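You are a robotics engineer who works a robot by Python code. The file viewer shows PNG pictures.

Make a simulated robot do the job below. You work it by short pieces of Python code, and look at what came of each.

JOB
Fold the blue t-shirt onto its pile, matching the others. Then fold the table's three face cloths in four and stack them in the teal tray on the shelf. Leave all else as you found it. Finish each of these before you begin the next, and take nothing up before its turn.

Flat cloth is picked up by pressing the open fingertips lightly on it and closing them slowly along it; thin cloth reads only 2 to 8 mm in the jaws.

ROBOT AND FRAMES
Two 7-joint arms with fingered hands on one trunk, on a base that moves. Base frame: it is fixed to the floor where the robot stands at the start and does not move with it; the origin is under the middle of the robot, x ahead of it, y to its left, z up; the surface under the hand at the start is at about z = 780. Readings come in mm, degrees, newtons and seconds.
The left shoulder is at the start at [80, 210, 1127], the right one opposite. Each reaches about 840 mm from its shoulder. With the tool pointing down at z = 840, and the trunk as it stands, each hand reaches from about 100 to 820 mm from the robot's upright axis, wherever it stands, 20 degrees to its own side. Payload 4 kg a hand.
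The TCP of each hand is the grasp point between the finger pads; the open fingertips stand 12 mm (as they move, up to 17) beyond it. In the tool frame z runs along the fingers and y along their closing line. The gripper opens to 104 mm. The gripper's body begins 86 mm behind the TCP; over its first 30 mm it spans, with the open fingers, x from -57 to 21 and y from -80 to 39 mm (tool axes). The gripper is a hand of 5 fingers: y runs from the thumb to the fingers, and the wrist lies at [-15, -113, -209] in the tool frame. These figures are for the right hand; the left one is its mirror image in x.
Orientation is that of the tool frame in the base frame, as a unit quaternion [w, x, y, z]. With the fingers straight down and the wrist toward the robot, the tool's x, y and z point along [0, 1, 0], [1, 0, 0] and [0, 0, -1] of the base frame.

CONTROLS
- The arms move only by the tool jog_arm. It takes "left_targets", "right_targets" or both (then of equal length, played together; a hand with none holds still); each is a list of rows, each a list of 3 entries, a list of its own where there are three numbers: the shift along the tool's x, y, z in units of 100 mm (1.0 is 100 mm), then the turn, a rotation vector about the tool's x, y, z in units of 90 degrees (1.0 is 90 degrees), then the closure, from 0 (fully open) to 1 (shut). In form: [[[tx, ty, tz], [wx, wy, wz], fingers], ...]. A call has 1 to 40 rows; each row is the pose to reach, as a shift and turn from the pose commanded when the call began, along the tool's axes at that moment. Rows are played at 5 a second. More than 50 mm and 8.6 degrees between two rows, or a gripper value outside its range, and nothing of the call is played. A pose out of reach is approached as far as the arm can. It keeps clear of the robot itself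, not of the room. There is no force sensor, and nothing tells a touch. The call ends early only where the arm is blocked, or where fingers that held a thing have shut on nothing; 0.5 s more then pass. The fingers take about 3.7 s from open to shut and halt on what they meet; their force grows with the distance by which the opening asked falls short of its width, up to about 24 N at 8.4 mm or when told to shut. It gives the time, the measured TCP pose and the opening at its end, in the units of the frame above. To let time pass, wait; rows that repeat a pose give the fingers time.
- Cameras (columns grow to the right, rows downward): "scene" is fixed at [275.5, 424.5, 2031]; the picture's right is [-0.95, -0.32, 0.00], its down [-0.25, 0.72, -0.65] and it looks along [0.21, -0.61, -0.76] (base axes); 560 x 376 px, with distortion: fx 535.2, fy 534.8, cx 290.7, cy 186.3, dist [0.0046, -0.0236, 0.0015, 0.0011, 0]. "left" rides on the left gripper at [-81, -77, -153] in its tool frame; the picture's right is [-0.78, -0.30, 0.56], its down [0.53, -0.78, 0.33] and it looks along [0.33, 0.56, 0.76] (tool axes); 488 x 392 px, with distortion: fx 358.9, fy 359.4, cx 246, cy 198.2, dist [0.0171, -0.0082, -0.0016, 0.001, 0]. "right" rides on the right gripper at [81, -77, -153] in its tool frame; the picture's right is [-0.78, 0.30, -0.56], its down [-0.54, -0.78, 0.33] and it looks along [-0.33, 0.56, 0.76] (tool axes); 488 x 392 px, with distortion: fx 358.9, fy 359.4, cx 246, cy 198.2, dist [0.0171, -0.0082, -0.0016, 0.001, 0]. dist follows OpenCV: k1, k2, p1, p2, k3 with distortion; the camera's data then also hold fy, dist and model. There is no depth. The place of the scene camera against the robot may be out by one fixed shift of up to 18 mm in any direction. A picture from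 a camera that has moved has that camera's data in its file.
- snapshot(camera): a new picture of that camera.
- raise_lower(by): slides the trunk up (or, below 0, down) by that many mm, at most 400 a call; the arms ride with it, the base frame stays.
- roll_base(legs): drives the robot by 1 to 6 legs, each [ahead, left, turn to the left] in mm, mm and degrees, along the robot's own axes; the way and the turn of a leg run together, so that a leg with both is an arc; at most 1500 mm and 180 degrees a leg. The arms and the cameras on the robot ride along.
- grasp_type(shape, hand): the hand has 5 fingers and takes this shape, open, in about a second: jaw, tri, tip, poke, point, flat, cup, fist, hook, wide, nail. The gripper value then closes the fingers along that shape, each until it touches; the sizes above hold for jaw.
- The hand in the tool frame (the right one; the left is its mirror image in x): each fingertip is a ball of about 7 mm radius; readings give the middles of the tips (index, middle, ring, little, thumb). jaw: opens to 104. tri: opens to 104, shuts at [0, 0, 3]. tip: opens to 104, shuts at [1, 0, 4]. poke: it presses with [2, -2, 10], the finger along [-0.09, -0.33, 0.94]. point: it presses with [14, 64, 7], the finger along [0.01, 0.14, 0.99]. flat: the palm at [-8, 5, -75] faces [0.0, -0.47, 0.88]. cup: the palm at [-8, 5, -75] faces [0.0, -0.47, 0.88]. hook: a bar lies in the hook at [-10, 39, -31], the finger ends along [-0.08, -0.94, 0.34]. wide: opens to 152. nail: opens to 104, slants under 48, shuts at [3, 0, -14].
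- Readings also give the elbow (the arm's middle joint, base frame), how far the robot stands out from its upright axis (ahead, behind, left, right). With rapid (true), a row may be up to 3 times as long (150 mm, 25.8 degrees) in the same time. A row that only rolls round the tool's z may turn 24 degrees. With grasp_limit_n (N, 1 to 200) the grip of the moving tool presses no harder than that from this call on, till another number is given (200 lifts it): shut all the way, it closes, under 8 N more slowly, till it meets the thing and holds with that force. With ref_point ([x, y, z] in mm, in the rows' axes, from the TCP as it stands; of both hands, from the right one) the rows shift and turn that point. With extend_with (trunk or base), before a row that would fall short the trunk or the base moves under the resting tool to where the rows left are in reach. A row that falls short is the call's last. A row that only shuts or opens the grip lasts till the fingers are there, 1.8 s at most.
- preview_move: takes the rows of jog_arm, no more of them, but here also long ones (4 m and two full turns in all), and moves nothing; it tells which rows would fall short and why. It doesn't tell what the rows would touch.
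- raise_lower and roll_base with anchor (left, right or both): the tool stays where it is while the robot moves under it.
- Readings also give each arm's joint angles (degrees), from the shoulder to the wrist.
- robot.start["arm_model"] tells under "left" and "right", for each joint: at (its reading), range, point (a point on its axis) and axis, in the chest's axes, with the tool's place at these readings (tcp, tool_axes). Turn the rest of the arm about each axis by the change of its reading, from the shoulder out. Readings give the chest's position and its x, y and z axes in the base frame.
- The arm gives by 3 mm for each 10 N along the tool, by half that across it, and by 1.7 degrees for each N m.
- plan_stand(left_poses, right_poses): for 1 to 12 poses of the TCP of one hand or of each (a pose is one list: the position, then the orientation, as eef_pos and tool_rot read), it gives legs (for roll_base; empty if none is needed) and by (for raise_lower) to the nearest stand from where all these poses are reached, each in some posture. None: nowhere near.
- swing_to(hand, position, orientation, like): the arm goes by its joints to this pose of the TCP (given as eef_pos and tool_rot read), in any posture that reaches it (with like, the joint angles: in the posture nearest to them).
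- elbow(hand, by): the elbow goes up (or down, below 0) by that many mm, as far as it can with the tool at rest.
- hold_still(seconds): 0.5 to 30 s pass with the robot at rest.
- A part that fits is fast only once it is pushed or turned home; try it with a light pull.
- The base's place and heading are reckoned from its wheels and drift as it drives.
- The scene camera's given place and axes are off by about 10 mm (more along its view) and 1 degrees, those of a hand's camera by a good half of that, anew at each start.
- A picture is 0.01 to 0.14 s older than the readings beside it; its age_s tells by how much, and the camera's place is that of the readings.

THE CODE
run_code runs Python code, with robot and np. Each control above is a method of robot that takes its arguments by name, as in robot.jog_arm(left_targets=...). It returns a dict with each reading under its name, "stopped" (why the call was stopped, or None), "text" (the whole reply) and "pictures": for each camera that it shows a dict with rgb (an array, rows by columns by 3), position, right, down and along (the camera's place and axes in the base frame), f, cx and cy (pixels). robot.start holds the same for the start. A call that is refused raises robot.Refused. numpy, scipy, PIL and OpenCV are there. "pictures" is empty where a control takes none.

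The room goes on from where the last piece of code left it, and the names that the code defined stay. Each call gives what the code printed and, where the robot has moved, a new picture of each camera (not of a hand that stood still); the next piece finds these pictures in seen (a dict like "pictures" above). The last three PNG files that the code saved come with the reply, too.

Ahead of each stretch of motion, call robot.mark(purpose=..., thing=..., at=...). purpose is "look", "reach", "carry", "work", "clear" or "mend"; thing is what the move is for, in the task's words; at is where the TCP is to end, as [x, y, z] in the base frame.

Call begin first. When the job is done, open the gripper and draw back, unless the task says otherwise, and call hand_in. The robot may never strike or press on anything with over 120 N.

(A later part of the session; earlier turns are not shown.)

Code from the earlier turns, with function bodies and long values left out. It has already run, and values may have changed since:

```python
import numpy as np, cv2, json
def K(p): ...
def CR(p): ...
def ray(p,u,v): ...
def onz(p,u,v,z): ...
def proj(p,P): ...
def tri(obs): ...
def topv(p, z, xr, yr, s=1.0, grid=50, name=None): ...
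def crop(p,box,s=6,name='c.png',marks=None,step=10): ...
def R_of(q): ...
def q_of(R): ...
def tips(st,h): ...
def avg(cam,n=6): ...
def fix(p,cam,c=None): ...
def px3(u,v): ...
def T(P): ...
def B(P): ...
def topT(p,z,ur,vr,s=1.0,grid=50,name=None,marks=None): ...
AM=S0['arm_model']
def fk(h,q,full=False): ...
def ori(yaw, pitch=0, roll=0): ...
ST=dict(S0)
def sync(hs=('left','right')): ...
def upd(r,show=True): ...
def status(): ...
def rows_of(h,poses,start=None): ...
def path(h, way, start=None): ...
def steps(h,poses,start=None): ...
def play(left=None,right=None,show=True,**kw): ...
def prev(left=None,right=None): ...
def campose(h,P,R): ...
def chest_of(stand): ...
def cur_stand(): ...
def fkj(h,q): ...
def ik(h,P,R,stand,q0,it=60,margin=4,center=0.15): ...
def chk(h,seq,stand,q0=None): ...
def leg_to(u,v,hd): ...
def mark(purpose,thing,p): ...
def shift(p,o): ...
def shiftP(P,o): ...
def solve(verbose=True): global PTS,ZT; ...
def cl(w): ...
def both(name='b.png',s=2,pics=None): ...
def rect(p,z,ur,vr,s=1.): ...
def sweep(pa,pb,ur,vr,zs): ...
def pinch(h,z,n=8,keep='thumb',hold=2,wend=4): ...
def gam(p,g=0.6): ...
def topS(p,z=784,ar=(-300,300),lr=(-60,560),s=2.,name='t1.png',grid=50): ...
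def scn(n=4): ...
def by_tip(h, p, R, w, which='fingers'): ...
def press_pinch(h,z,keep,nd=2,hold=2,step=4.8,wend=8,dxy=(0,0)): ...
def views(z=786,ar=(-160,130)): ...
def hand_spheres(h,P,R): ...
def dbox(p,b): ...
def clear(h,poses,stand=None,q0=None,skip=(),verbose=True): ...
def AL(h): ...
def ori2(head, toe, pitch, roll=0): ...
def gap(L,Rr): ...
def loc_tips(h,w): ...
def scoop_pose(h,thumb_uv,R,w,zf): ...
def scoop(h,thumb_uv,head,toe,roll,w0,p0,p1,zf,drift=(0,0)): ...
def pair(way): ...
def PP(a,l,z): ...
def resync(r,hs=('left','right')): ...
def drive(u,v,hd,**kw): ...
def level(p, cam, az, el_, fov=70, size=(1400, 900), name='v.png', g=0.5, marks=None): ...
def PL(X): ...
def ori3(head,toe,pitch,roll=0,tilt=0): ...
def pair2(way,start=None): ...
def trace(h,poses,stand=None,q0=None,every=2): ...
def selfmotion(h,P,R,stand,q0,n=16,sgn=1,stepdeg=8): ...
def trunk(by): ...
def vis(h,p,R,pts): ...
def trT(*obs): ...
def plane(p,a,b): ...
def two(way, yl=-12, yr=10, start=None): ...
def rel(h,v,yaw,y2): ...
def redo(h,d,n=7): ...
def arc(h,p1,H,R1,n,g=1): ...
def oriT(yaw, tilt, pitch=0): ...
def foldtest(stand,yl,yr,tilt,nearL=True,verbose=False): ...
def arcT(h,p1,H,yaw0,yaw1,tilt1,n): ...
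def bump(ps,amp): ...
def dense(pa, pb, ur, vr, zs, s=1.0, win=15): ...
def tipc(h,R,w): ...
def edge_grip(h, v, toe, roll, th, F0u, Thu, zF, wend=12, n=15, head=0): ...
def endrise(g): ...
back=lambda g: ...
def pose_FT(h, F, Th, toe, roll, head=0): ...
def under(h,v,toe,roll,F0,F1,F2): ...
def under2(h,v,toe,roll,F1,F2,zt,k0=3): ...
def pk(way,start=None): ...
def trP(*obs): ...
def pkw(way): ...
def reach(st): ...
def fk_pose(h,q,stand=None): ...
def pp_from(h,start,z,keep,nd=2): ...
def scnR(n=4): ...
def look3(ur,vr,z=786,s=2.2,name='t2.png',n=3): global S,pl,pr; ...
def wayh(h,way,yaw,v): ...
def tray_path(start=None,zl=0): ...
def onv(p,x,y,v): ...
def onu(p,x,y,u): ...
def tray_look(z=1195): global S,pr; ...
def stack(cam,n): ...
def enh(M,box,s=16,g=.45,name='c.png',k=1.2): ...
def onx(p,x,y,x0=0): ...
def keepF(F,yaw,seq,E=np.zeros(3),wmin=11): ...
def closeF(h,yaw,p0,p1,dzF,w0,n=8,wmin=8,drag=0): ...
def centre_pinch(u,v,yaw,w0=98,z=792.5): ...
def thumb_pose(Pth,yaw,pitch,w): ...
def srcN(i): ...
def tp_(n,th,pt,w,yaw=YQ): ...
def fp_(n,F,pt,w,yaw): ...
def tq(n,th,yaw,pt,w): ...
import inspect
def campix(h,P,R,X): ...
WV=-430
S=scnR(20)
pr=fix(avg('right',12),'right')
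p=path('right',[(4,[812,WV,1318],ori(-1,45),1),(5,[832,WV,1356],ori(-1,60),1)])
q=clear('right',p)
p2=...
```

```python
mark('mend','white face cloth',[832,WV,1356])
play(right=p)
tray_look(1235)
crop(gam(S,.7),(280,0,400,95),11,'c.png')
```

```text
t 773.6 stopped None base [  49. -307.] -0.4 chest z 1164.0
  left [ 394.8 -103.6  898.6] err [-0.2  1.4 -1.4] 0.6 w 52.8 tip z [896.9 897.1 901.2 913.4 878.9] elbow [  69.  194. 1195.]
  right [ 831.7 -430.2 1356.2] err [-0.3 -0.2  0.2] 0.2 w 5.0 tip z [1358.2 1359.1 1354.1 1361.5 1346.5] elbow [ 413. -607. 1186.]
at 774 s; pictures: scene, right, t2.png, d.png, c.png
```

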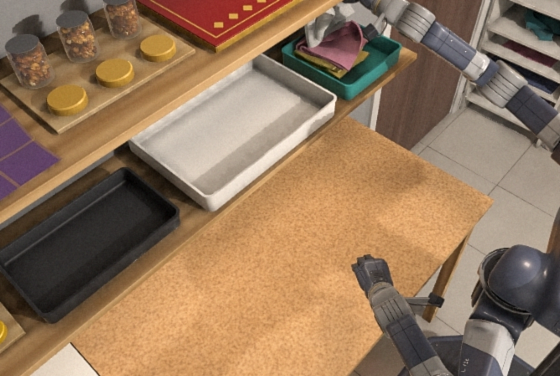

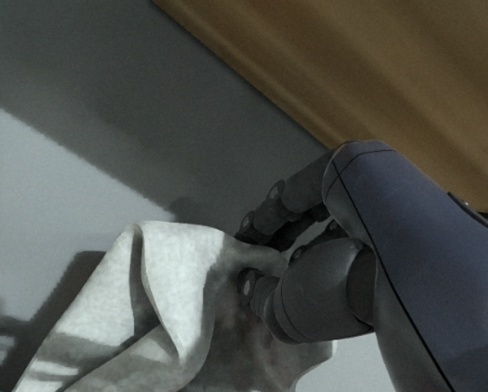

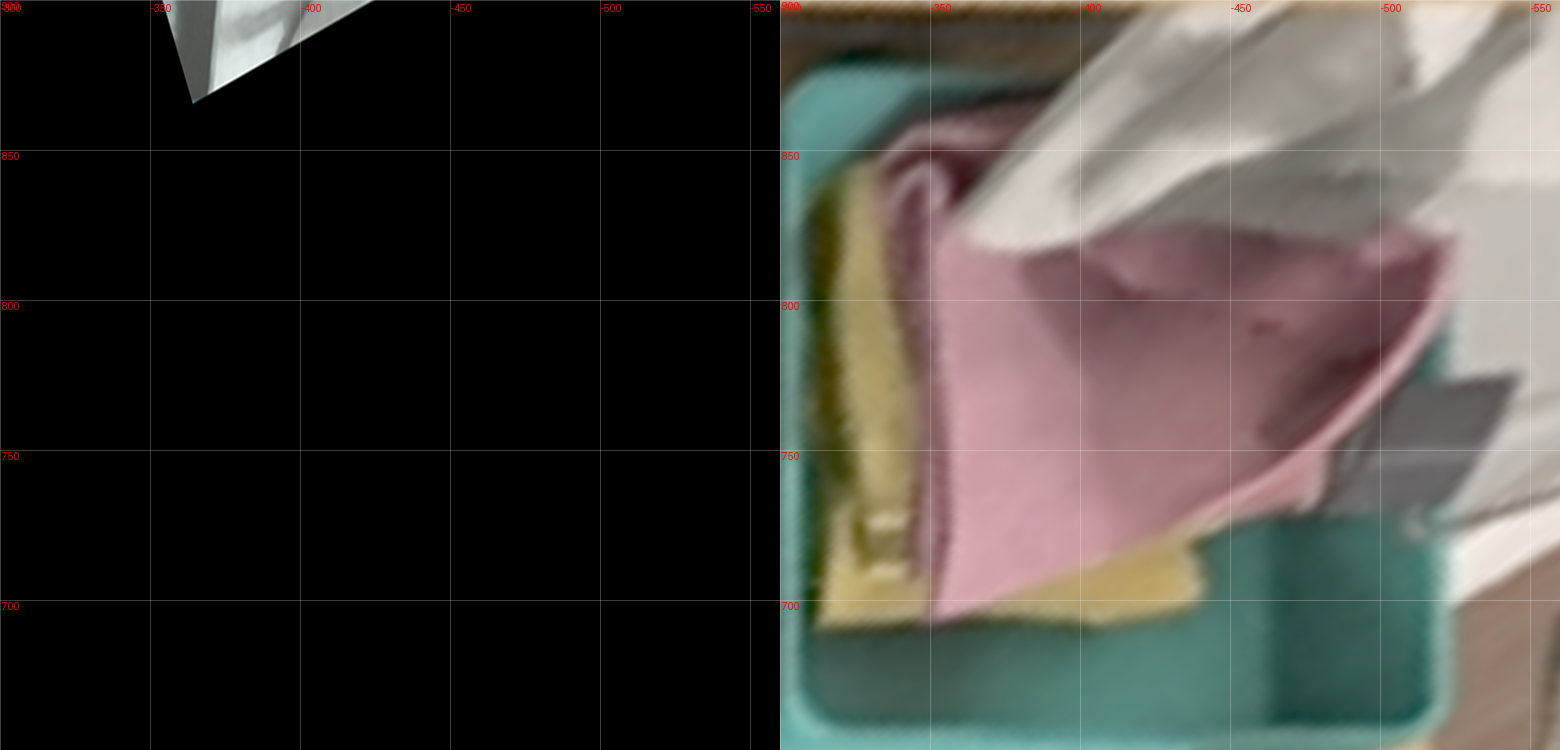

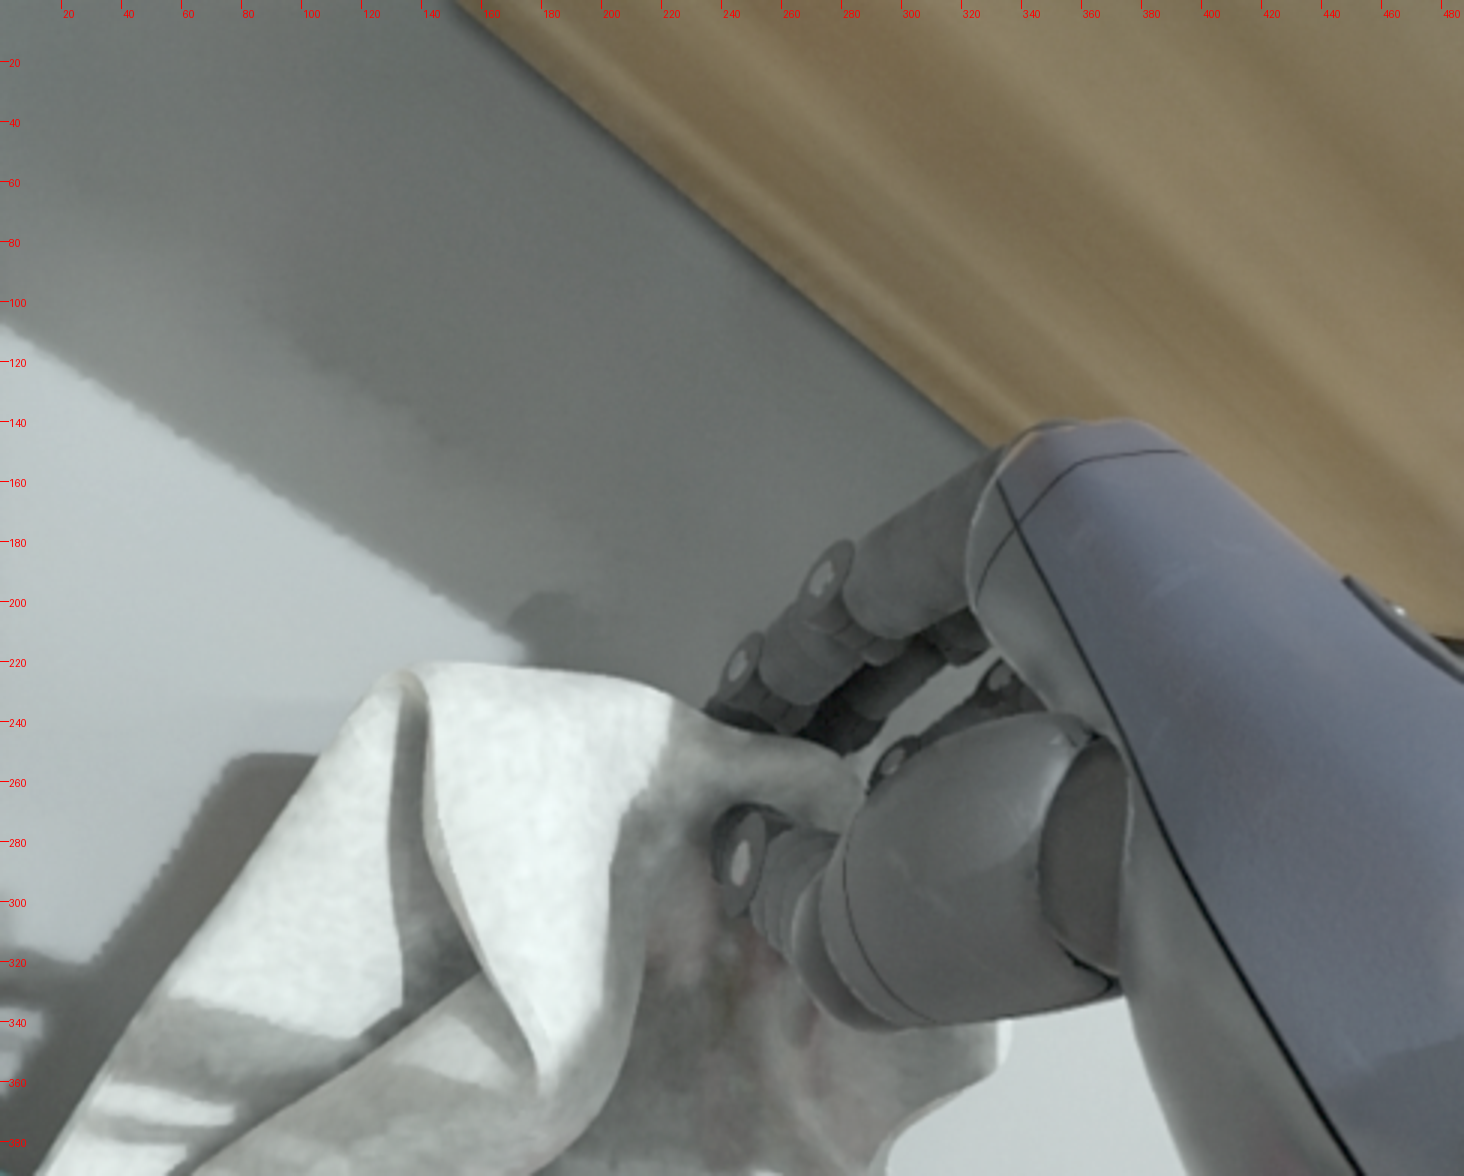

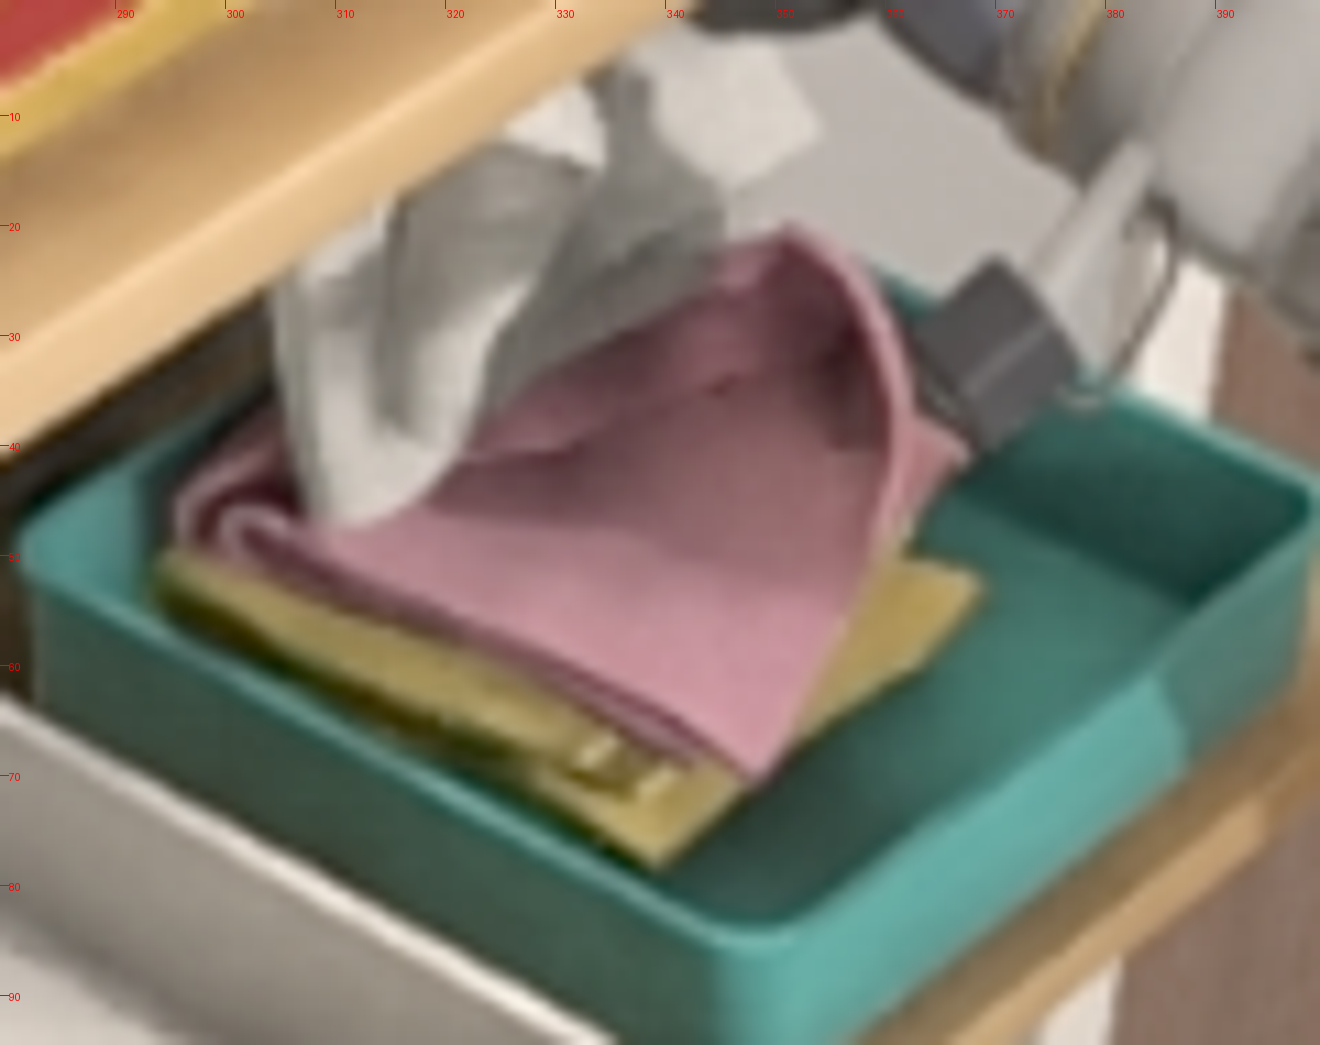

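```python
S=scnR(40)
crop(gam(S,.6),(288,5,378,85),16,'c.png')
for nm,px in dict(apex=(351.5,20.5),rim1=(361,35),rim2=(360,48),cornerL=(348,70),flapmid=(335,30),flapL=(322,41),crease1=(330,40.5),crease2=(347,33.5),whiteL=(311,47),whiteR=(345,23),foldL=(296,46)).items():
    print(nm,[T(onz(S,*px,z)).round().tolist() for z in (1215,1230,1245,1260,1275)])
```

```text
apex [[836.0, -548.0, 1215.0], [823.0, -529.0, 1230.0], [809.0, -510.0, 1245.0], [796.0, -491.0, 1260.0], [782.0, -472.0, 1275.0]]
rim1 [[776.0, -511.0, 1215.0], [764.0, -493.0, 1230.0], [751.0, -474.0, 1245.0], [739.0, -456.0, 1260.0], [726.0, -437.0, 1275.0]]
rim2 [[743.0, -464.0, 1215.0], [731.0, -446.0, 1230.0], [720.0, -429.0, 1245.0], [708.0, -411.0, 1260.0], [696.0, -393.0, 1275.0]]
cornerL [[710.0, -373.0, 1215.0], [699.0, -357.0, 1230.0], [688.0, -341.0, 1245.0], [677.0, -325.0, 1260.0], [665.0, -309.0, 1275.0]]
flapmid [[842.0, -484.0, 1215.0], [828.0, -466.0, 1230.0], [815.0, -448.0, 1245.0], [801.0, -430.0, 1260.0], [787.0, -412.0, 1275.0]]
flapL [[836.0, -423.0, 1215.0], [822.0, -406.0, 1230.0], [809.0, -390.0, 1245.0], [795.0, -373.0, 1260.0], [782.0, -356.0, 1275.0]]
crease1 [[822.0, -439.0, 1215.0], [808.0, -422.0, 1230.0], [795.0, -404.0, 1245.0], [782.0, -387.0, 1260.0], [769.0, -370.0, 1275.0]]
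crease2 [[808.0, -492.0, 1215.0], [795.0, -474.0, 1230.0], [782.0, -456.0, 1245.0], [769.0, -438.0, 1260.0], [756.0, -420.0, 1275.0]]
whiteL [[840.0, -385.0, 1215.0], [827.0, -368.0, 1230.0], [813.0, -352.0, 1245.0], [800.0, -336.0, 1260.0], [786.0, -320.0, 1275.0]]
whiteR [[842.0, -527.0, 1215.0], [829.0, -508.0, 1230.0], [815.0, -490.0, 1245.0], [801.0, -471.0, 1260.0], [788.0, -452.0, 1275.0]]
foldL [[872.0, -363.0, 1215.0], [858.0, -347.0, 1230.0], [844.0, -331.0, 1245.0], [830.0, -315.0, 1260.0], [816.0, -299.0, 1275.0]]
at 774 s; pictures: c.png
```

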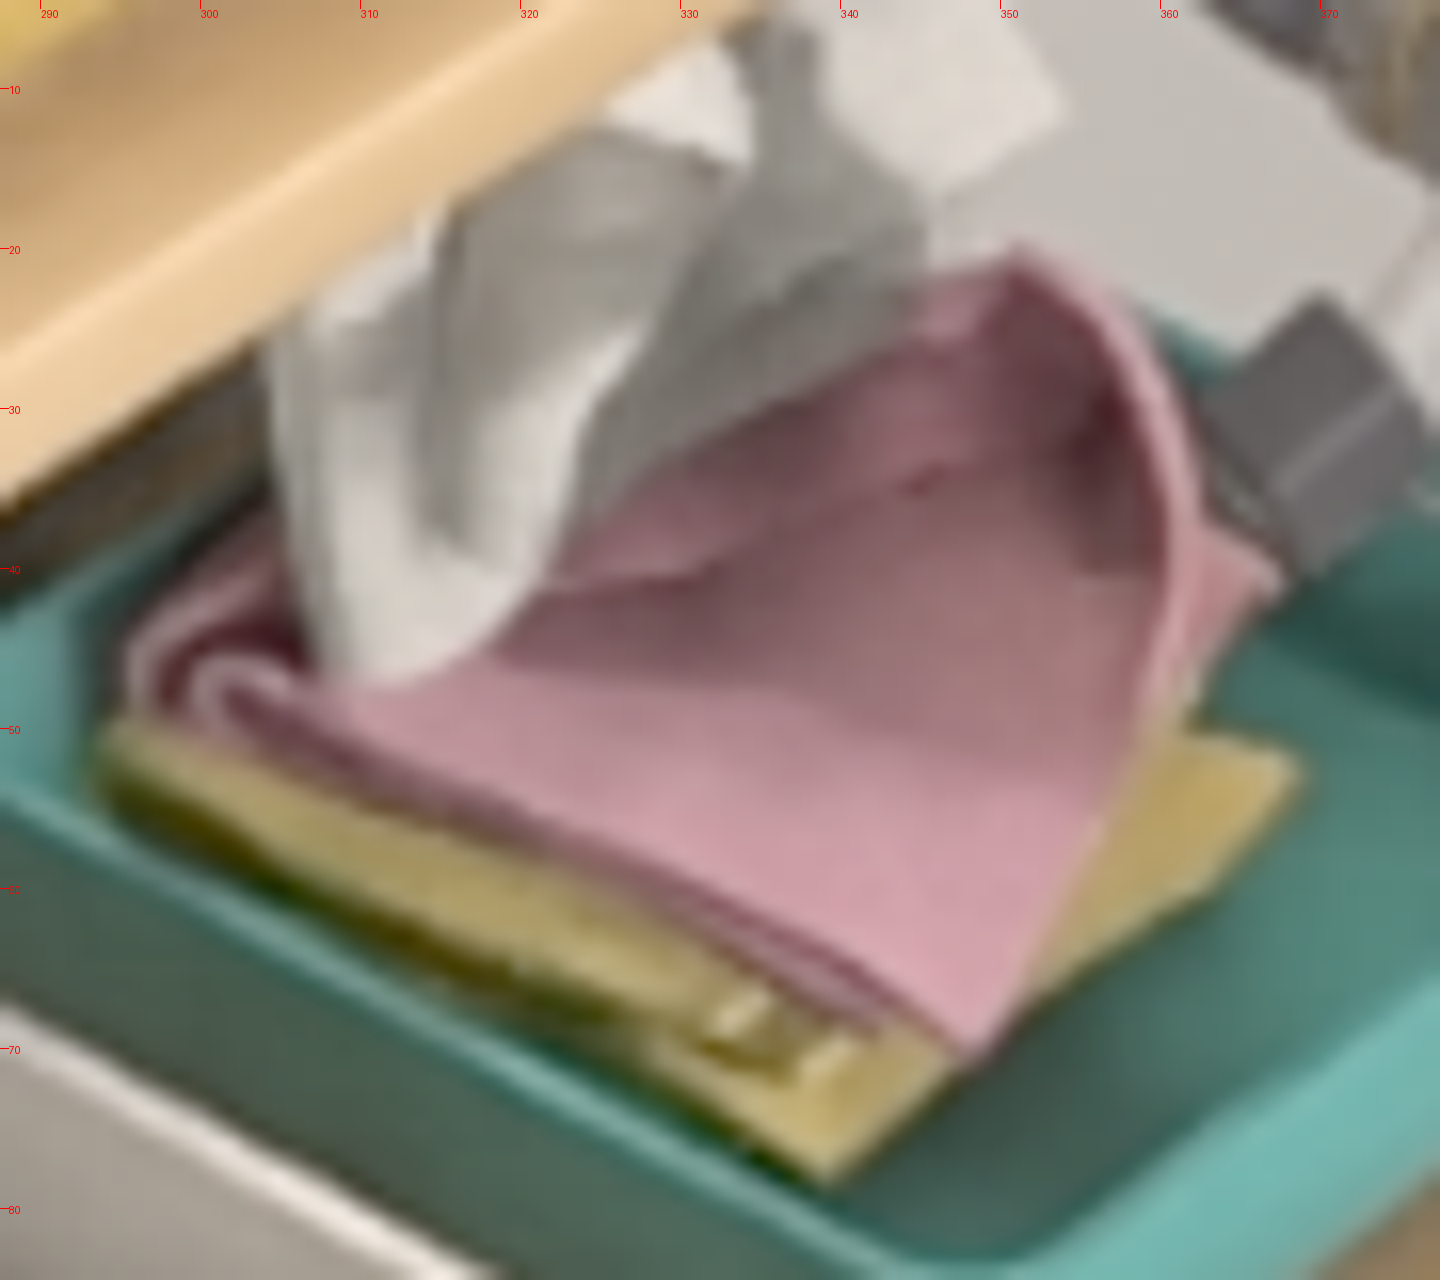

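```python
mark('mend','pink face cloth',[715,WV,1356])
p=path('right',[(9,[715,WV,1356],ori(-1,57),1)])
print(steps('right',p)); q=clear('right',p)
rr=prev(right=p)
if 'every row' in rr['text']:
    play(right=p); tray_look(1235); S=scnR(20)
    crop(gam(S,.6),(285,0,395,90),13,'c.png')
```

```text
(np.float64(19.4), np.float64(0.3))
right ik err 0.0 {'upper': (20, 8, 4)} q [ 14.  87. -36.  85.   7. -71.  34.]
every row is in reach
right fingertips at the last pose, as now bent (base frame): [[508.0, -671.0, 1364.0], [503.0, -686.0, 1366.0], [489.0, -699.0, 1361.0], [473.0, -707.0, 1369.0], [492.0, -675.0, 1353.0]]
t 775.7 stopped None base [  49. -307.] -0.4 chest z 1162.4
  left [ 394.8 -103.6  898.6] err [-0.2  1.4 -1.4] 0.6 w 52.8 tip z [896.9 897.1 901.2 913.4 878.9] elbow [  68.  194. 1194.]
  right [ 714.4 -430.8 1356.1] err [-0.6 -0.8  0.1] 0.2 w 5.0 tip z [1357.6 1358.4 1353.9 1361.8 1346.5] elbow [ 396. -651. 1174.]
at 777 s; pictures: scene, right, t2.png, d.png, c.png
```

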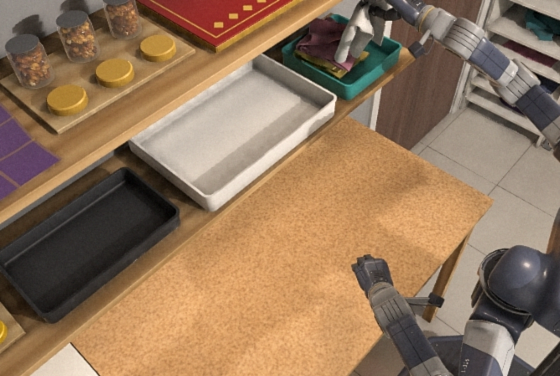

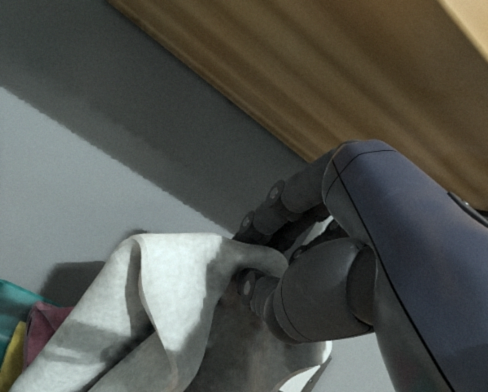

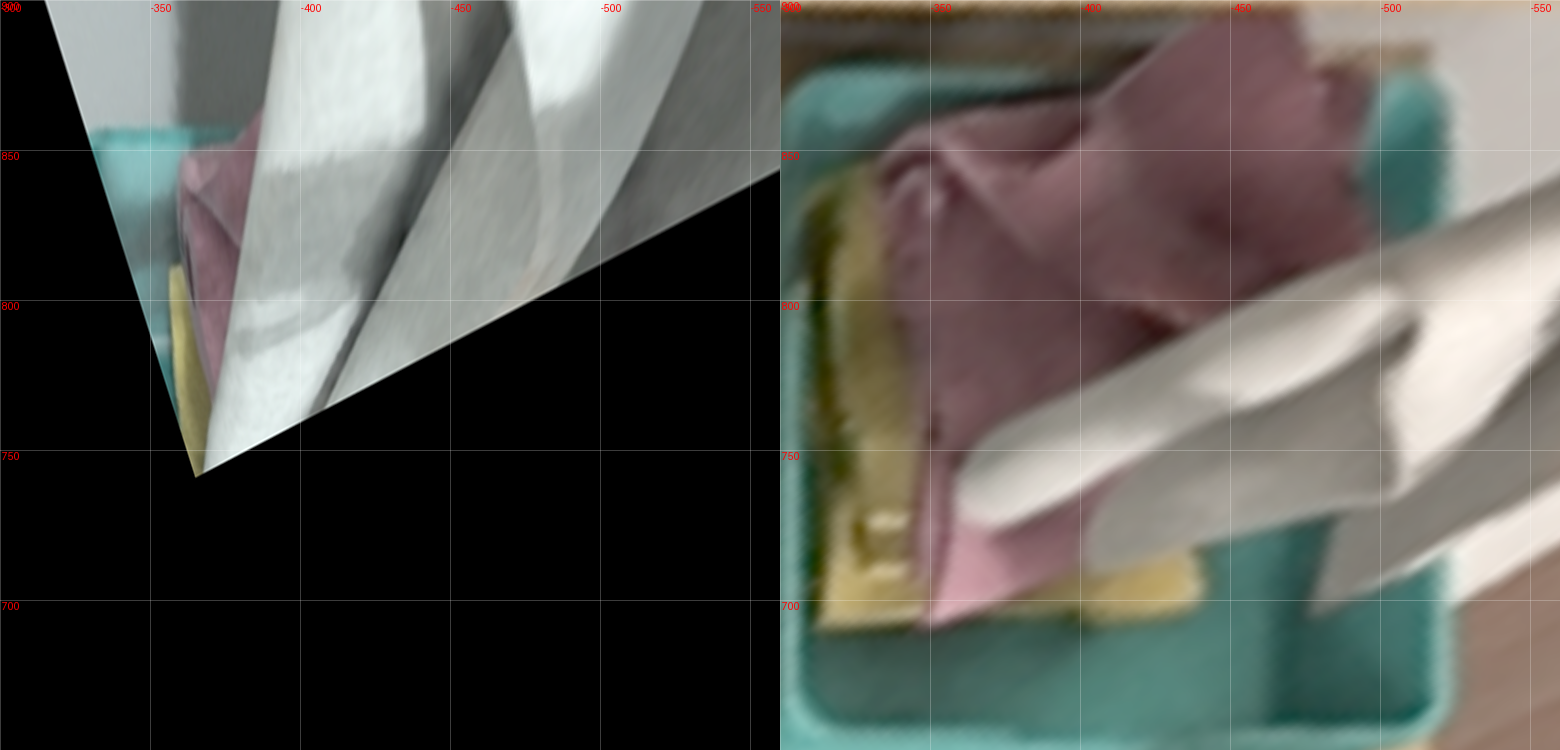

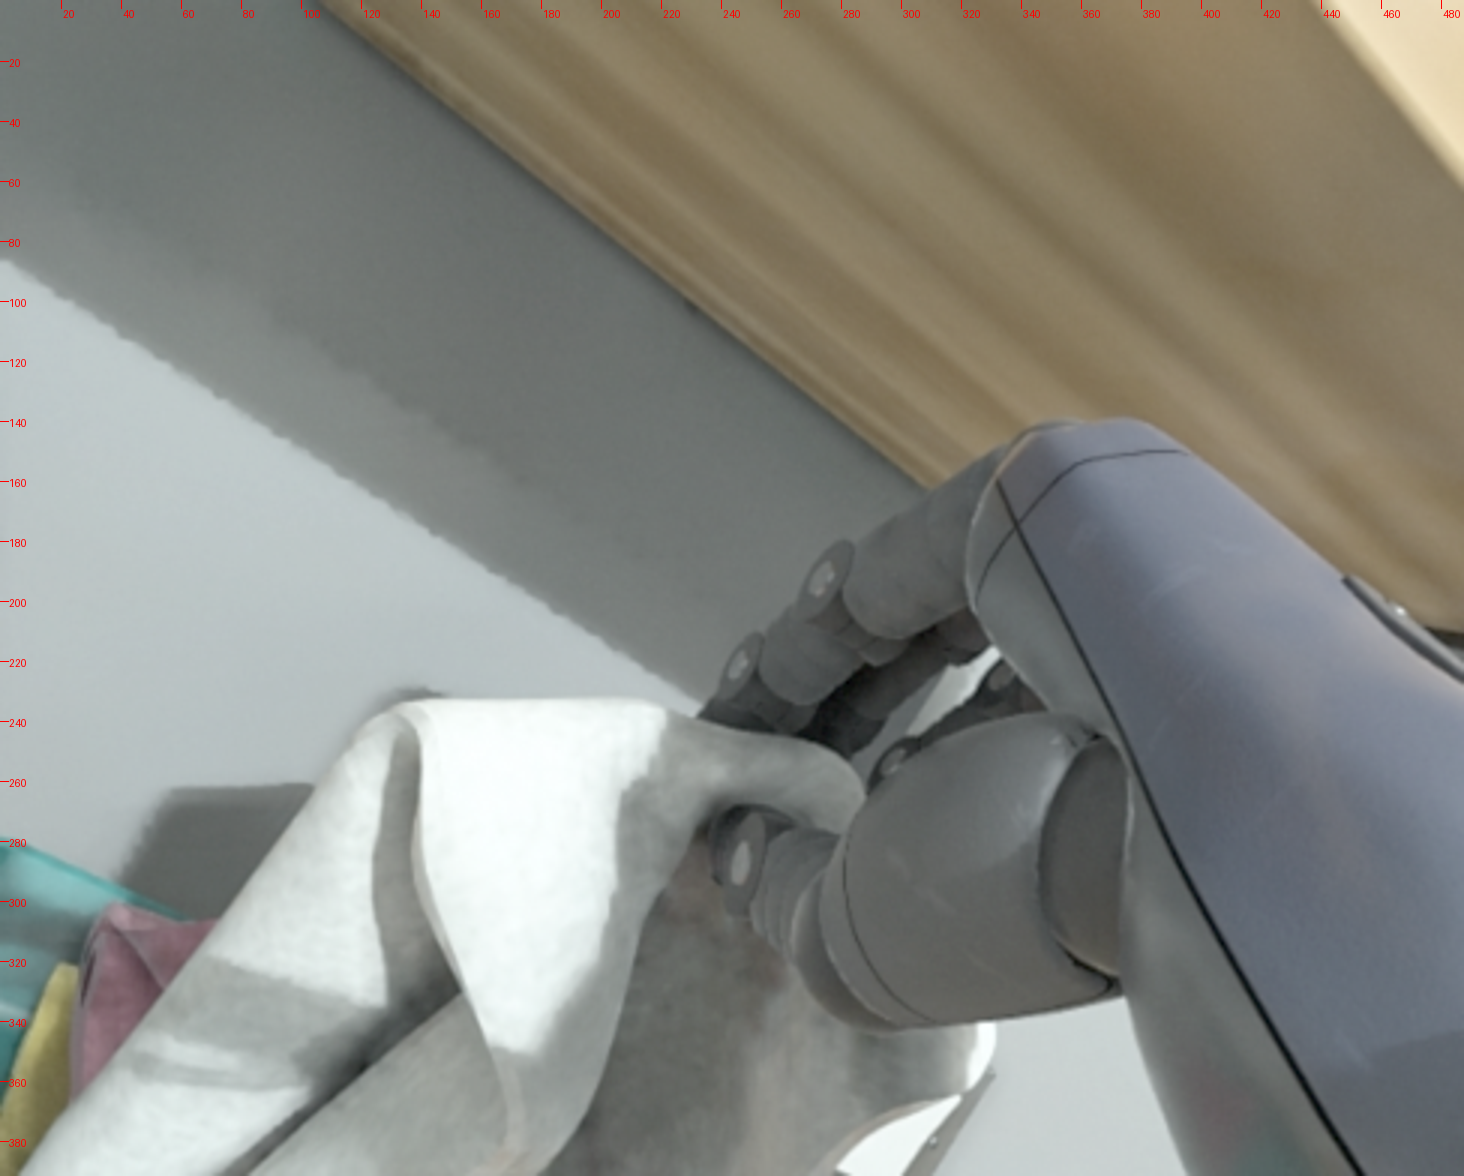

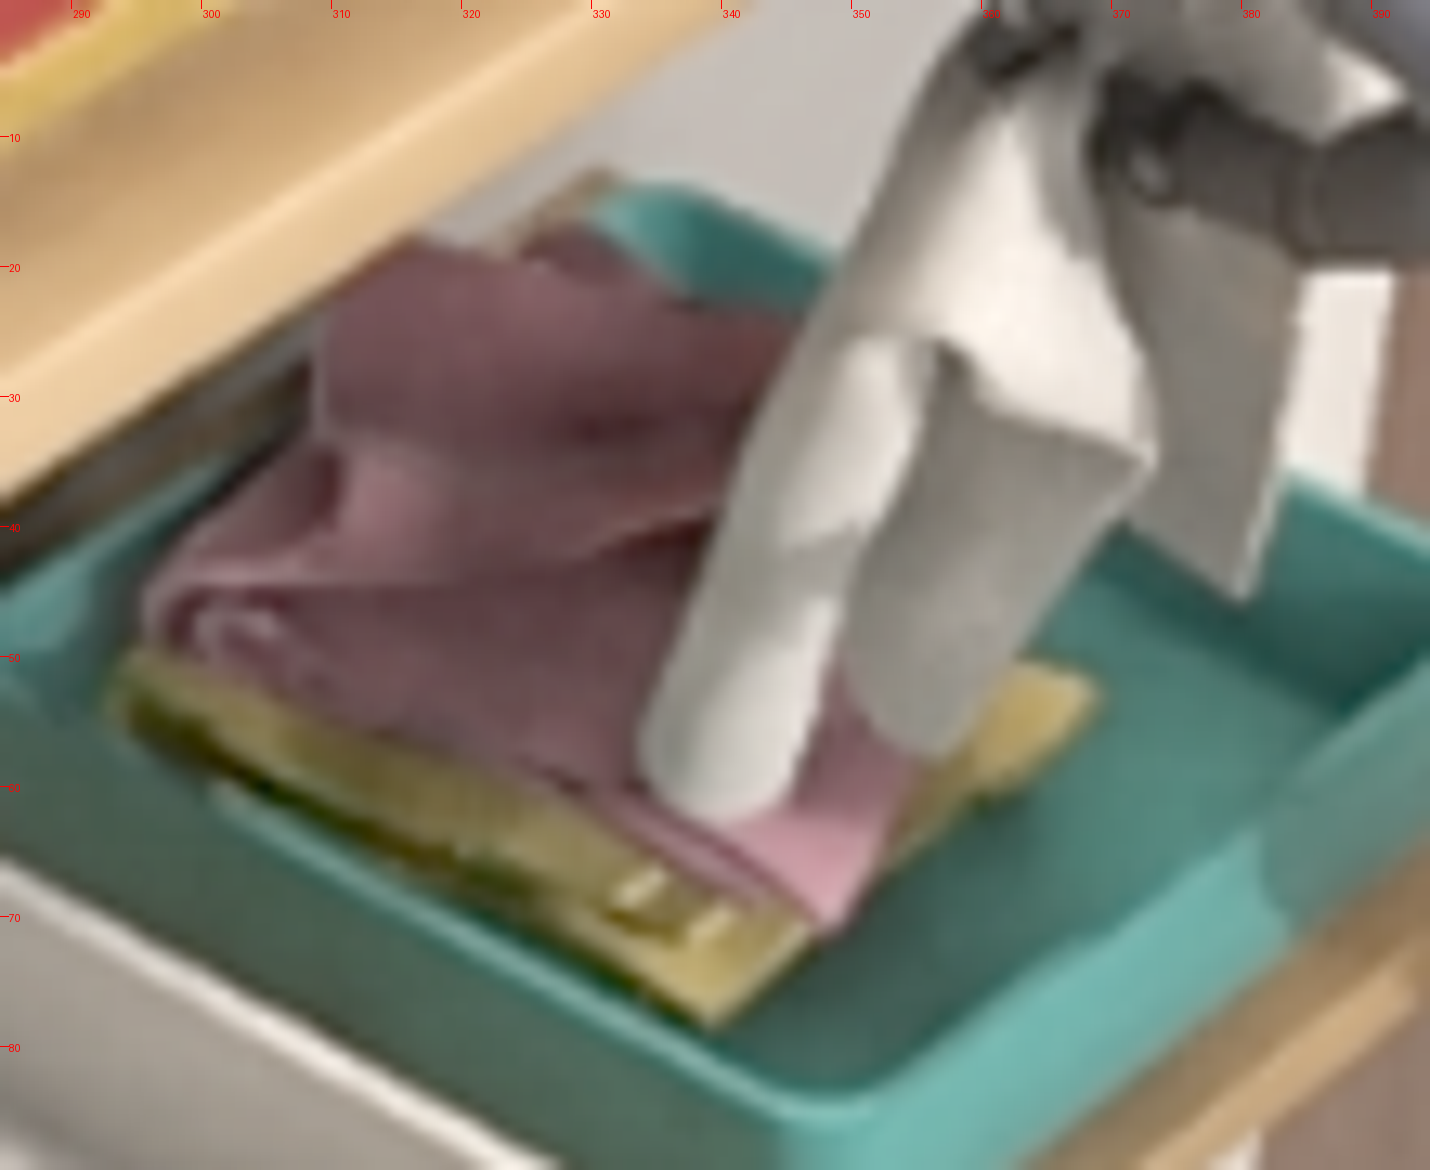

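```python
st=cur_stand(); print(st)
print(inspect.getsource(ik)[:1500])
print([ (j['range']) for j in robot.start['arm_model']['right']['joints']] if 'joints' in robot.start['arm_model']['right'] else robot.start['arm_model']['right'])
for v in (-420,-480,-530):
  for pt in (50,65,80):
    pth=path('right',[(6,[560,WV,1345],ori(0,45),1),(8,[400,-480,1050],ori(0,40),1),(8,[290,v,850],ori(0,pt),1),(3,[304,v,790],ori(0,pt),1)])
    q=np.array(ST['right_joint angles'])
    for P,R,g in pth: q,e,pts=ik('right',P,R,st,q,it=20)
    r=robot.preview_move(right_targets=rows_of('right',pth))
    print(v,pt,q.round(),round(e,1),'elbow',pts[3].round(),r['text'][:160].replace('\n',' '))
```

```text
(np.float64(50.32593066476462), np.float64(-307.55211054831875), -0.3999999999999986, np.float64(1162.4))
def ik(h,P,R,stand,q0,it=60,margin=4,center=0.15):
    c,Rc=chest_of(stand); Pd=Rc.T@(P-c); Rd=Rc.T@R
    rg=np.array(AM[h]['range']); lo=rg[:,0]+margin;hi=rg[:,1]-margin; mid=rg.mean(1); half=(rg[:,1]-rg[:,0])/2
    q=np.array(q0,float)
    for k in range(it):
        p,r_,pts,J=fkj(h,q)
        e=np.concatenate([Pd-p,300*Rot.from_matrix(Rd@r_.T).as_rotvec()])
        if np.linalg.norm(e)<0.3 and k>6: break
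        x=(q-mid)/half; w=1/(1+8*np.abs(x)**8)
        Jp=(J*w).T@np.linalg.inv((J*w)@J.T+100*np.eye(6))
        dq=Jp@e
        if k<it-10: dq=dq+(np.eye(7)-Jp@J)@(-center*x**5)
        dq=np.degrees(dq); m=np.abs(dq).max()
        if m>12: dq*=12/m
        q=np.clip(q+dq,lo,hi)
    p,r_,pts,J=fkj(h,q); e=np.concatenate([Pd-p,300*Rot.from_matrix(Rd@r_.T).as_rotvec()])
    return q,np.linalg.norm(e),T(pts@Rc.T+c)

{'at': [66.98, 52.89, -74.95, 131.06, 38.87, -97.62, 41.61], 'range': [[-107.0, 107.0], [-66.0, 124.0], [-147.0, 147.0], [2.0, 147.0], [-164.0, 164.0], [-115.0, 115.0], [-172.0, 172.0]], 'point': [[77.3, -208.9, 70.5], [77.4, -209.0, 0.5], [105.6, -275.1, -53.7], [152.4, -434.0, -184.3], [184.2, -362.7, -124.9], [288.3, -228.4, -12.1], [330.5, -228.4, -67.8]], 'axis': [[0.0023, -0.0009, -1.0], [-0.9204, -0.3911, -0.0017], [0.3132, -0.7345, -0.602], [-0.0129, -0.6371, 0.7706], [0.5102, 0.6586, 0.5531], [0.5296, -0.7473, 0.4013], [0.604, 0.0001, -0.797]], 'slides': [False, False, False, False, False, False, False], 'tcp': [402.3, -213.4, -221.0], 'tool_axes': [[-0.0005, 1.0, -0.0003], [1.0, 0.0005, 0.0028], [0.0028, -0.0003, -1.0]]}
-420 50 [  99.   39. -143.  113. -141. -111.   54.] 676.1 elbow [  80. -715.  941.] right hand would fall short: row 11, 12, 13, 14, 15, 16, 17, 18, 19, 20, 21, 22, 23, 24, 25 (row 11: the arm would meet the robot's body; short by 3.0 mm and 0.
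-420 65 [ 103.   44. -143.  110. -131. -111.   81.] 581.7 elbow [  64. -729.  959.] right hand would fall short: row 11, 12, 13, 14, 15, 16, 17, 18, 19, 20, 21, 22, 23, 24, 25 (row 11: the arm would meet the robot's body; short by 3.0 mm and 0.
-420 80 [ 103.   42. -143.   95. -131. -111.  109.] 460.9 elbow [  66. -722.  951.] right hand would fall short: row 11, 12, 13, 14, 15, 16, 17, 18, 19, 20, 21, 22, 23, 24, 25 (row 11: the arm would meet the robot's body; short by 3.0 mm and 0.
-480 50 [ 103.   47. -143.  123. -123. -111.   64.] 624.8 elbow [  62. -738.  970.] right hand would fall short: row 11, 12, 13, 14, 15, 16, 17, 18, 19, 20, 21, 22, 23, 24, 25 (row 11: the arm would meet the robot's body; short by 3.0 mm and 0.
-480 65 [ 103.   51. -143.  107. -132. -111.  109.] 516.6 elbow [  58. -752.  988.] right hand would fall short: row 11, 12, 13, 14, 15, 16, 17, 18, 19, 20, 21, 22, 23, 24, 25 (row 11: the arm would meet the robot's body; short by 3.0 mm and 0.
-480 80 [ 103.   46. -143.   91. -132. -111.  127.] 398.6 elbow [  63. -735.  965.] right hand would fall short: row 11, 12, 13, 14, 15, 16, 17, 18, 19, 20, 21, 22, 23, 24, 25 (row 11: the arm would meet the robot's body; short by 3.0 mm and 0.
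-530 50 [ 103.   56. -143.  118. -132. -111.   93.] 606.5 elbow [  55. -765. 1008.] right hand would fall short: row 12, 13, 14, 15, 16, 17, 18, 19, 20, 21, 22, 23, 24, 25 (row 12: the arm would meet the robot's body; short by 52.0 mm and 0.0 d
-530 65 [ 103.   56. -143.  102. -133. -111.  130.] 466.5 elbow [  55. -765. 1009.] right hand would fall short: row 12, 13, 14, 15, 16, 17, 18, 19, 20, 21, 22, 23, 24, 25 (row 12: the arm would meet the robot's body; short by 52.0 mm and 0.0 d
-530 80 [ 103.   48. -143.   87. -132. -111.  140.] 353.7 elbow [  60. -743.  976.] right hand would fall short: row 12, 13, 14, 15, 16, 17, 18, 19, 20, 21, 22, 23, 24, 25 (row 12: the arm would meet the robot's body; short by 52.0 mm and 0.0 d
at 777 s; pictures: scene
```

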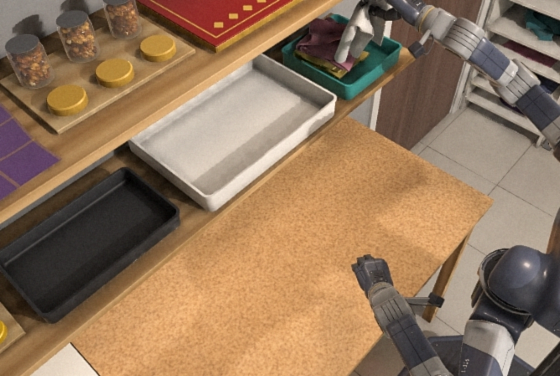

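```python
PSI=35
def ee(psi): return np.array([-np.sin(np.radians(psi)),np.cos(np.radians(psi)),0])
def yy(psi): return np.array([np.cos(np.radians(psi)),np.sin(np.radians(psi)),0])
PR=np.array([585,-330,965.])
R_=path('right',[(5,[590,WV,1354],ori(0,47),1),(4,[530,-420,1295],ori(4,30),1),(6,[510,-380,1135],ori(17,13),1),(6,PR,ori(PSI,0),1)])
PL0=PR+135*ee(PSI)+[0,0,-55]
L=path('left',[(21,PL0,ori(PSI,0,-90),cl(100))])
print(steps('left',L),steps('right',R_),gap(L,R_)); clear('left',L); clear('right',R_)
L2=L+path('left',[(5,PR+35*ee(PSI)+[0,0,-55],ori(PSI,0,-90),cl(100))],start=L[-1])
print(gap(L2,R_)); clear('left',L2)
rr=prev(L2,R_)
print([campix('left',*L[-1][:2],X) for X in [PR+67*ee(PSI),PR+67*ee(PSI)+[0,0,-125],PR+[0,0,-125]]])
```

```text
(np.float64(11.5), np.float64(5.0)) (np.float64(42.7), np.float64(4.4)) (147, 20, 0, 0)
left ik err 306.8 {'table': (59, 20, 9)} q [ 103.   28. -143.  105.  160.  -21.  -88.]
right ik err 0.2 {'shelf': (40, 16, 3), 'upper': (17, 1, 4)} q [ 28.  81. -79.  91.  65. -68.  28.]
(68, 25, 0, 0)
left ik err 306.8 {'table': (57, 22, 9)} q [ 103.    9. -143.   99.  160.   -4.  -85.]
left hand would fall short: row 14, 15, 16, 17, 18, 19, 20, 21, 22, 23, 24, 25 (row 14: joint 1, 5 at its end (1 is at the shoulder); short by 5.0 mm and 3.0 degrees; another posture of the arm reaches the last pose; with extend_with the robot looks for a place from which the rows are in reach)
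left fingertips at the last pose, as now bent (base frame): [[442.0, -489.0, 916.0], [443.0, -489.0, 899.0], [442.0, -485.0, 883.0], [442.0, -473.0, 867.0], [377.0, -503.0, 910.0]]
right fingertips at the last pose, as now bent (base frame): [[426.0, -521.0, 960.0], [431.0, -536.0, 960.0], [426.0, -555.0, 964.0], [430.0, -568.0, 977.0], [411.0, -535.0, 965.0]]
[(377, 242), (222, 327), (269, 331)]
at 777 s; pictures: scene
```

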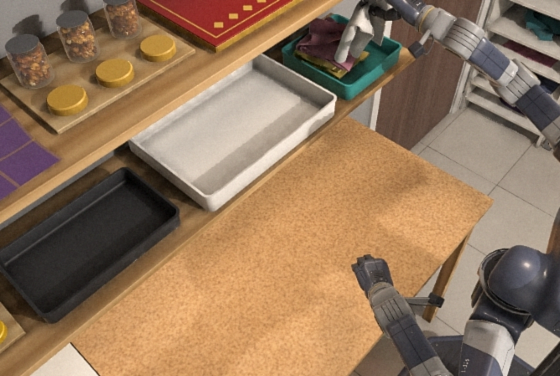

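```python
rng=np.random.default_rng(0)
rgL=np.array(AM['left']['range']); print(rgL, ST['left_joint angles'])
def sols(h,P,R,stand,n=30):
    rg=np.array(AM[h]['range']); out=[]
    for k in range(n):
        q0=rg[:,0]+(rg[:,1]-rg[:,0])*rng.uniform(.15,.85,7)
        q,e,pts=ik(h,P,R,stand,q0,it=80)
        if e<1:
            m=np.min(np.minimum(q-rg[:,0],rg[:,1]-q))
            if all(np.abs(q-o[1]).max()>25 for o in out): out.append((m,q,pts[3]))
    return sorted(out,key=lambda o:-o[0])
for psi in (20,35,50):
  for PRc in ([585,-330,965.],[600,-250,965.]):
    Pg=np.array(PRc)+35*ee(psi)+[0,0,-55]
    print(psi,PRc)
    for m,q,el in sols('left',B(Pg),ori(psi,0,-90),st,16)[:3]: print('   ',round(m),q.round(),el.round())
```

```text
[[-107.  107.]
 [ -66.  124.]
 [-147.  147.]
 [   2.  147.]
 [-164.  164.]
 [-115.  115.]
 [-172.  172.]] [99.0, 94.1, -121.6, 131.4, 92.3, -11.6, -24.2]
20 [585, -330, 965.0]
    53 [ -9.  -2.   0.  94.  85. -24.   6.] [100. -92. 863.]
    46 [ 61.  -5. -65.  94.  82. -29.   4.] [  96. -120.  865.]
    34 [  73.   26. -107.   94. -126.   -4. -119.] [154.  40. 896.]
20 [600, -250, 965.0]
    55 [-26.   1.  34.  92.  87. -41.   4.] [ 114. -102.  862.]
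    55 [  1.   1.   7.  92.  87. -41.   4.] [ 114. -100.  862.]
    55 [ 52.   1. -44.  92.  88. -40.   4.] [113. -96. 862.]
35 [585, -330, 965.0]
    49 [-15.  -7.  -8.  98. 106.   5. -17.] [ 76. -80. 867.]
    49 [ 29. -11. -45.  98.  63.  -3.  19.] [  62. -118.  870.]
    49 [ 22.  -9. -39.  98.  34.  -1.  50.] [  65. -109.  869.]
35 [600, -250, 965.0]
    48 [ 37. -10. -35.  99.  81. -20.   3.] [  68. -130.  870.]
    48 [-21.  -8.  15.  99.  85. -11.   7.] [ 70. -79. 868.]
    40 [-67. -15.  51.  99.  91.  -1.  11.] [ 82. -22. 875.]
50 [585, -330, 965.0]
    50 [ 17.  -8. -50.  97.  87.  30.  -3.] [ 73. -98. 867.]
    50 [-25.  -5. -13.  97.  92.  36.  -3.] [ 91. -74. 865.]
    32 [ 60. -34. -65.  97. -14.   8.  72.] [  26. -241.  920.]
50 [600, -250, 965.0]
    46 [ 46. -20. -50. 101.  -5.   2.  80.] [  40. -168.  884.]
    46 [ 42. -18. -48. 101.  50.   3.  26.] [  41. -157.  882.]
    46 [ 45. -19. -50. 101.  22.   2.  54.] [  40. -164.  883.]
at 777 s; pictures: none, as the robot has not moved
```

```python
def tryL(way,show=True):
    L=path('left',way); r=robot.preview_move(left_targets=rows_of('left',L[:40])); print(steps('left',L),r['text'][:230].replace('\n',' ')); return L,r
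for PSI,PR in ((20,np.array([600,-290,965.])),(30,np.array([610,-280,965.]))):
    PL0=PR+135*ee(PSI)+[0,0,-55]; PG=PR+35*ee(PSI)+[0,0,-55]
    print(PSI,PL0.round())
    L,r=tryL([(8,[560,-120,900],ori(0,25),cl(70)),(13,PL0,ori(PSI,0,-90),cl(100)),(4,PG,ori(PSI,0,-90),cl(100))])
    L,r=tryL([(8,[560,-120,900],ori(-30,55),cl(70)),(13,PL0,ori(PSI,0,-90),cl(100)),(4,PG,ori(PSI,0,-90),cl(100))])
    L,r=tryL([(10,[580,-100,890],ori(15,0),cl(70)),(12,PL0,ori(PSI,0,-90),cl(100)),(4,PG,ori(PSI,0,-90),cl(100))])
print({k:v for k,v in r.items() if k not in ('text','pictures')})
```

```text
20 [ 554. -163.  910.]
(np.float64(34.0), np.float64(6.9)) every row is in reach left fingertips at the last pose, as now bent (base frame): [[480.0, -465.0, 916.0], [481.0, -465.0, 899.0], [481.0, -461.0, 883.0], [484.0, -449.0, 867.0], [413.0, -462.0, 910.0]]
(np.float64(34.0), np.float64(6.9)) every row is in reach left fingertips at the last pose, as now bent (base frame): [[480.0, -465.0, 916.0], [481.0, -465.0, 899.0], [481.0, -461.0, 883.0], [484.0, -449.0, 867.0], [413.0, -462.0, 910.0]]
(np.float64(33.8), np.float64(7.5)) every row is in reach left fingertips at the last pose, as now bent (base frame): [[480.0, -465.0, 916.0], [481.0, -465.0, 899.0], [481.0, -461.0, 883.0], [484.0, -449.0, 867.0], [413.0, -462.0, 910.0]]
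30 [ 542. -163.  910.]
(np.float64(34.0), np.float64(6.9)) every row is in reach left fingertips at the last pose, as now bent (base frame): [[487.0, -454.0, 916.0], [488.0, -454.0, 899.0], [488.0, -450.0, 883.0], [488.0, -438.0, 867.0], [421.0, -462.0, 910.0]]
(np.float64(34.0), np.float64(6.9)) left hand would fall short: row 18, 19, 20, 21, 22 (row 18: joint 1, 5 at its end (1 is at the shoulder); short by 5.0 mm and 7.0 degrees; another posture of the arm reaches the last pose; with extend_with the robot looks for a pl
(np.float64(33.9), np.float64(7.6)) every row is in reach left fingertips at the last pose, as now bent (base frame): [[487.0, -454.0, 916.0], [488.0, -454.0, 899.0], [488.0, -450.0, 883.0], [488.0, -438.0, 867.0], [421.0, -462.0, 910.0]]
{'stopped': None, 'every row is in reach': '', 'left fingertips at the last pose, as now bent (base frame)': [[487.0, -454.0, 916.0], [488.0, -454.0, 899.0], [488.0, -450.0, 883.0], [488.0, -438.0, 867.0], [421.0, -462.0, 910.0]]}
at 777 s; pictures: scene
```

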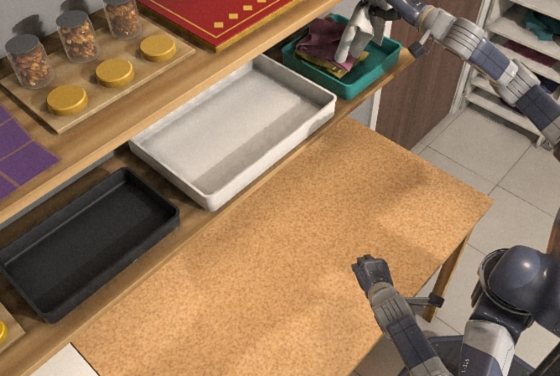

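```python
PSI=20; PR=np.array([590,-290,980.])
R_=path('right',[(5,[590,WV,1352],ori(0,49),1),(4,[528,-420,1295],ori(3,31),1),(6,[510,-365,1140],ori(11,13),1),(7,PR,ori(PSI,0),1)])
PL0=PR+138*ee(PSI)+[0,0,-55]
L=path('left',[(9,[555,-115,912],ori(0,25),cl(72)),(13,PL0,ori(PSI,0,-90),cl(100))])
print(steps('left',L),steps('right',R_),gap(L,R_)); clear('left',L); clear('right',R_)
L2=L+path('left',[(5,PR+35*ee(PSI)+[0,0,-55],ori(PSI,0,-90),cl(100))],start=L[-1])
rr=prev(L2,R_)
if 'every row' in rr['text']:
    mark('mend','white face cloth',PR)
    play(L,R_)
    pl=fix(avg('left',8),'left'); pr=fix(avg('right',8),'right'); S=scnR(20)
    both('b.png',2,{'left':pl,'right':pr}); crop(gam(S,.6),(285,0,395,90),13,'c.png'); crop(gam(S,.9),(300,130,420,240),10,'e.png')
    print(ST['left_joint angles'])
```

```text
(np.float64(26.6), np.float64(6.9)) (np.float64(36.9), np.float64(4.6)) (150, 21, 0, 0)
left ik err 0.2 {} q [  86.   57. -124.   99.   47.   22.   92.]
right ik err 0.2 {'shelf': (34, 17, 3), 'upper': (18, 1, 4)} q [ 17.  86. -81.  88.  58. -75.  51.]
every row is in reach
left fingertips at the last pose, as now bent (base frame): [[471.0, -461.0, 931.0], [472.0, -461.0, 914.0], [472.0, -458.0, 898.0], [474.0, -446.0, 882.0], [404.0, -458.0, 925.0]]
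right fingertips at the last pose, as now bent (base frame): [[447.0, -489.0, 975.0], [449.0, -506.0, 975.0], [439.0, -522.0, 979.0], [439.0, -536.0, 992.0], [430.0, -499.0, 980.0]]
t 781.5 stopped None base [  49. -307.] -0.4 chest z 1163.2
  left [ 543.7 -157.4  923.8] err [ 0.9  2.9 -1.2] 0.6 w 95.1 tip z [923.2 906.1 889.  873.2 916.6] elbow [ 65.  51. 910.]
  right [ 589.1 -289.8  980. ] err [-0.9  0.2  0. ] 0.3 w 4.3 tip z [969.5 968.8 972.9 985.3 971.9] elbow [ 405. -627. 1127.]
[107.1, 31.0, -113.4, 99.4, 126.6, -24.4, -8.9]
at 782 s; pictures: scene, right, left, b.png, c.png, e.png
```

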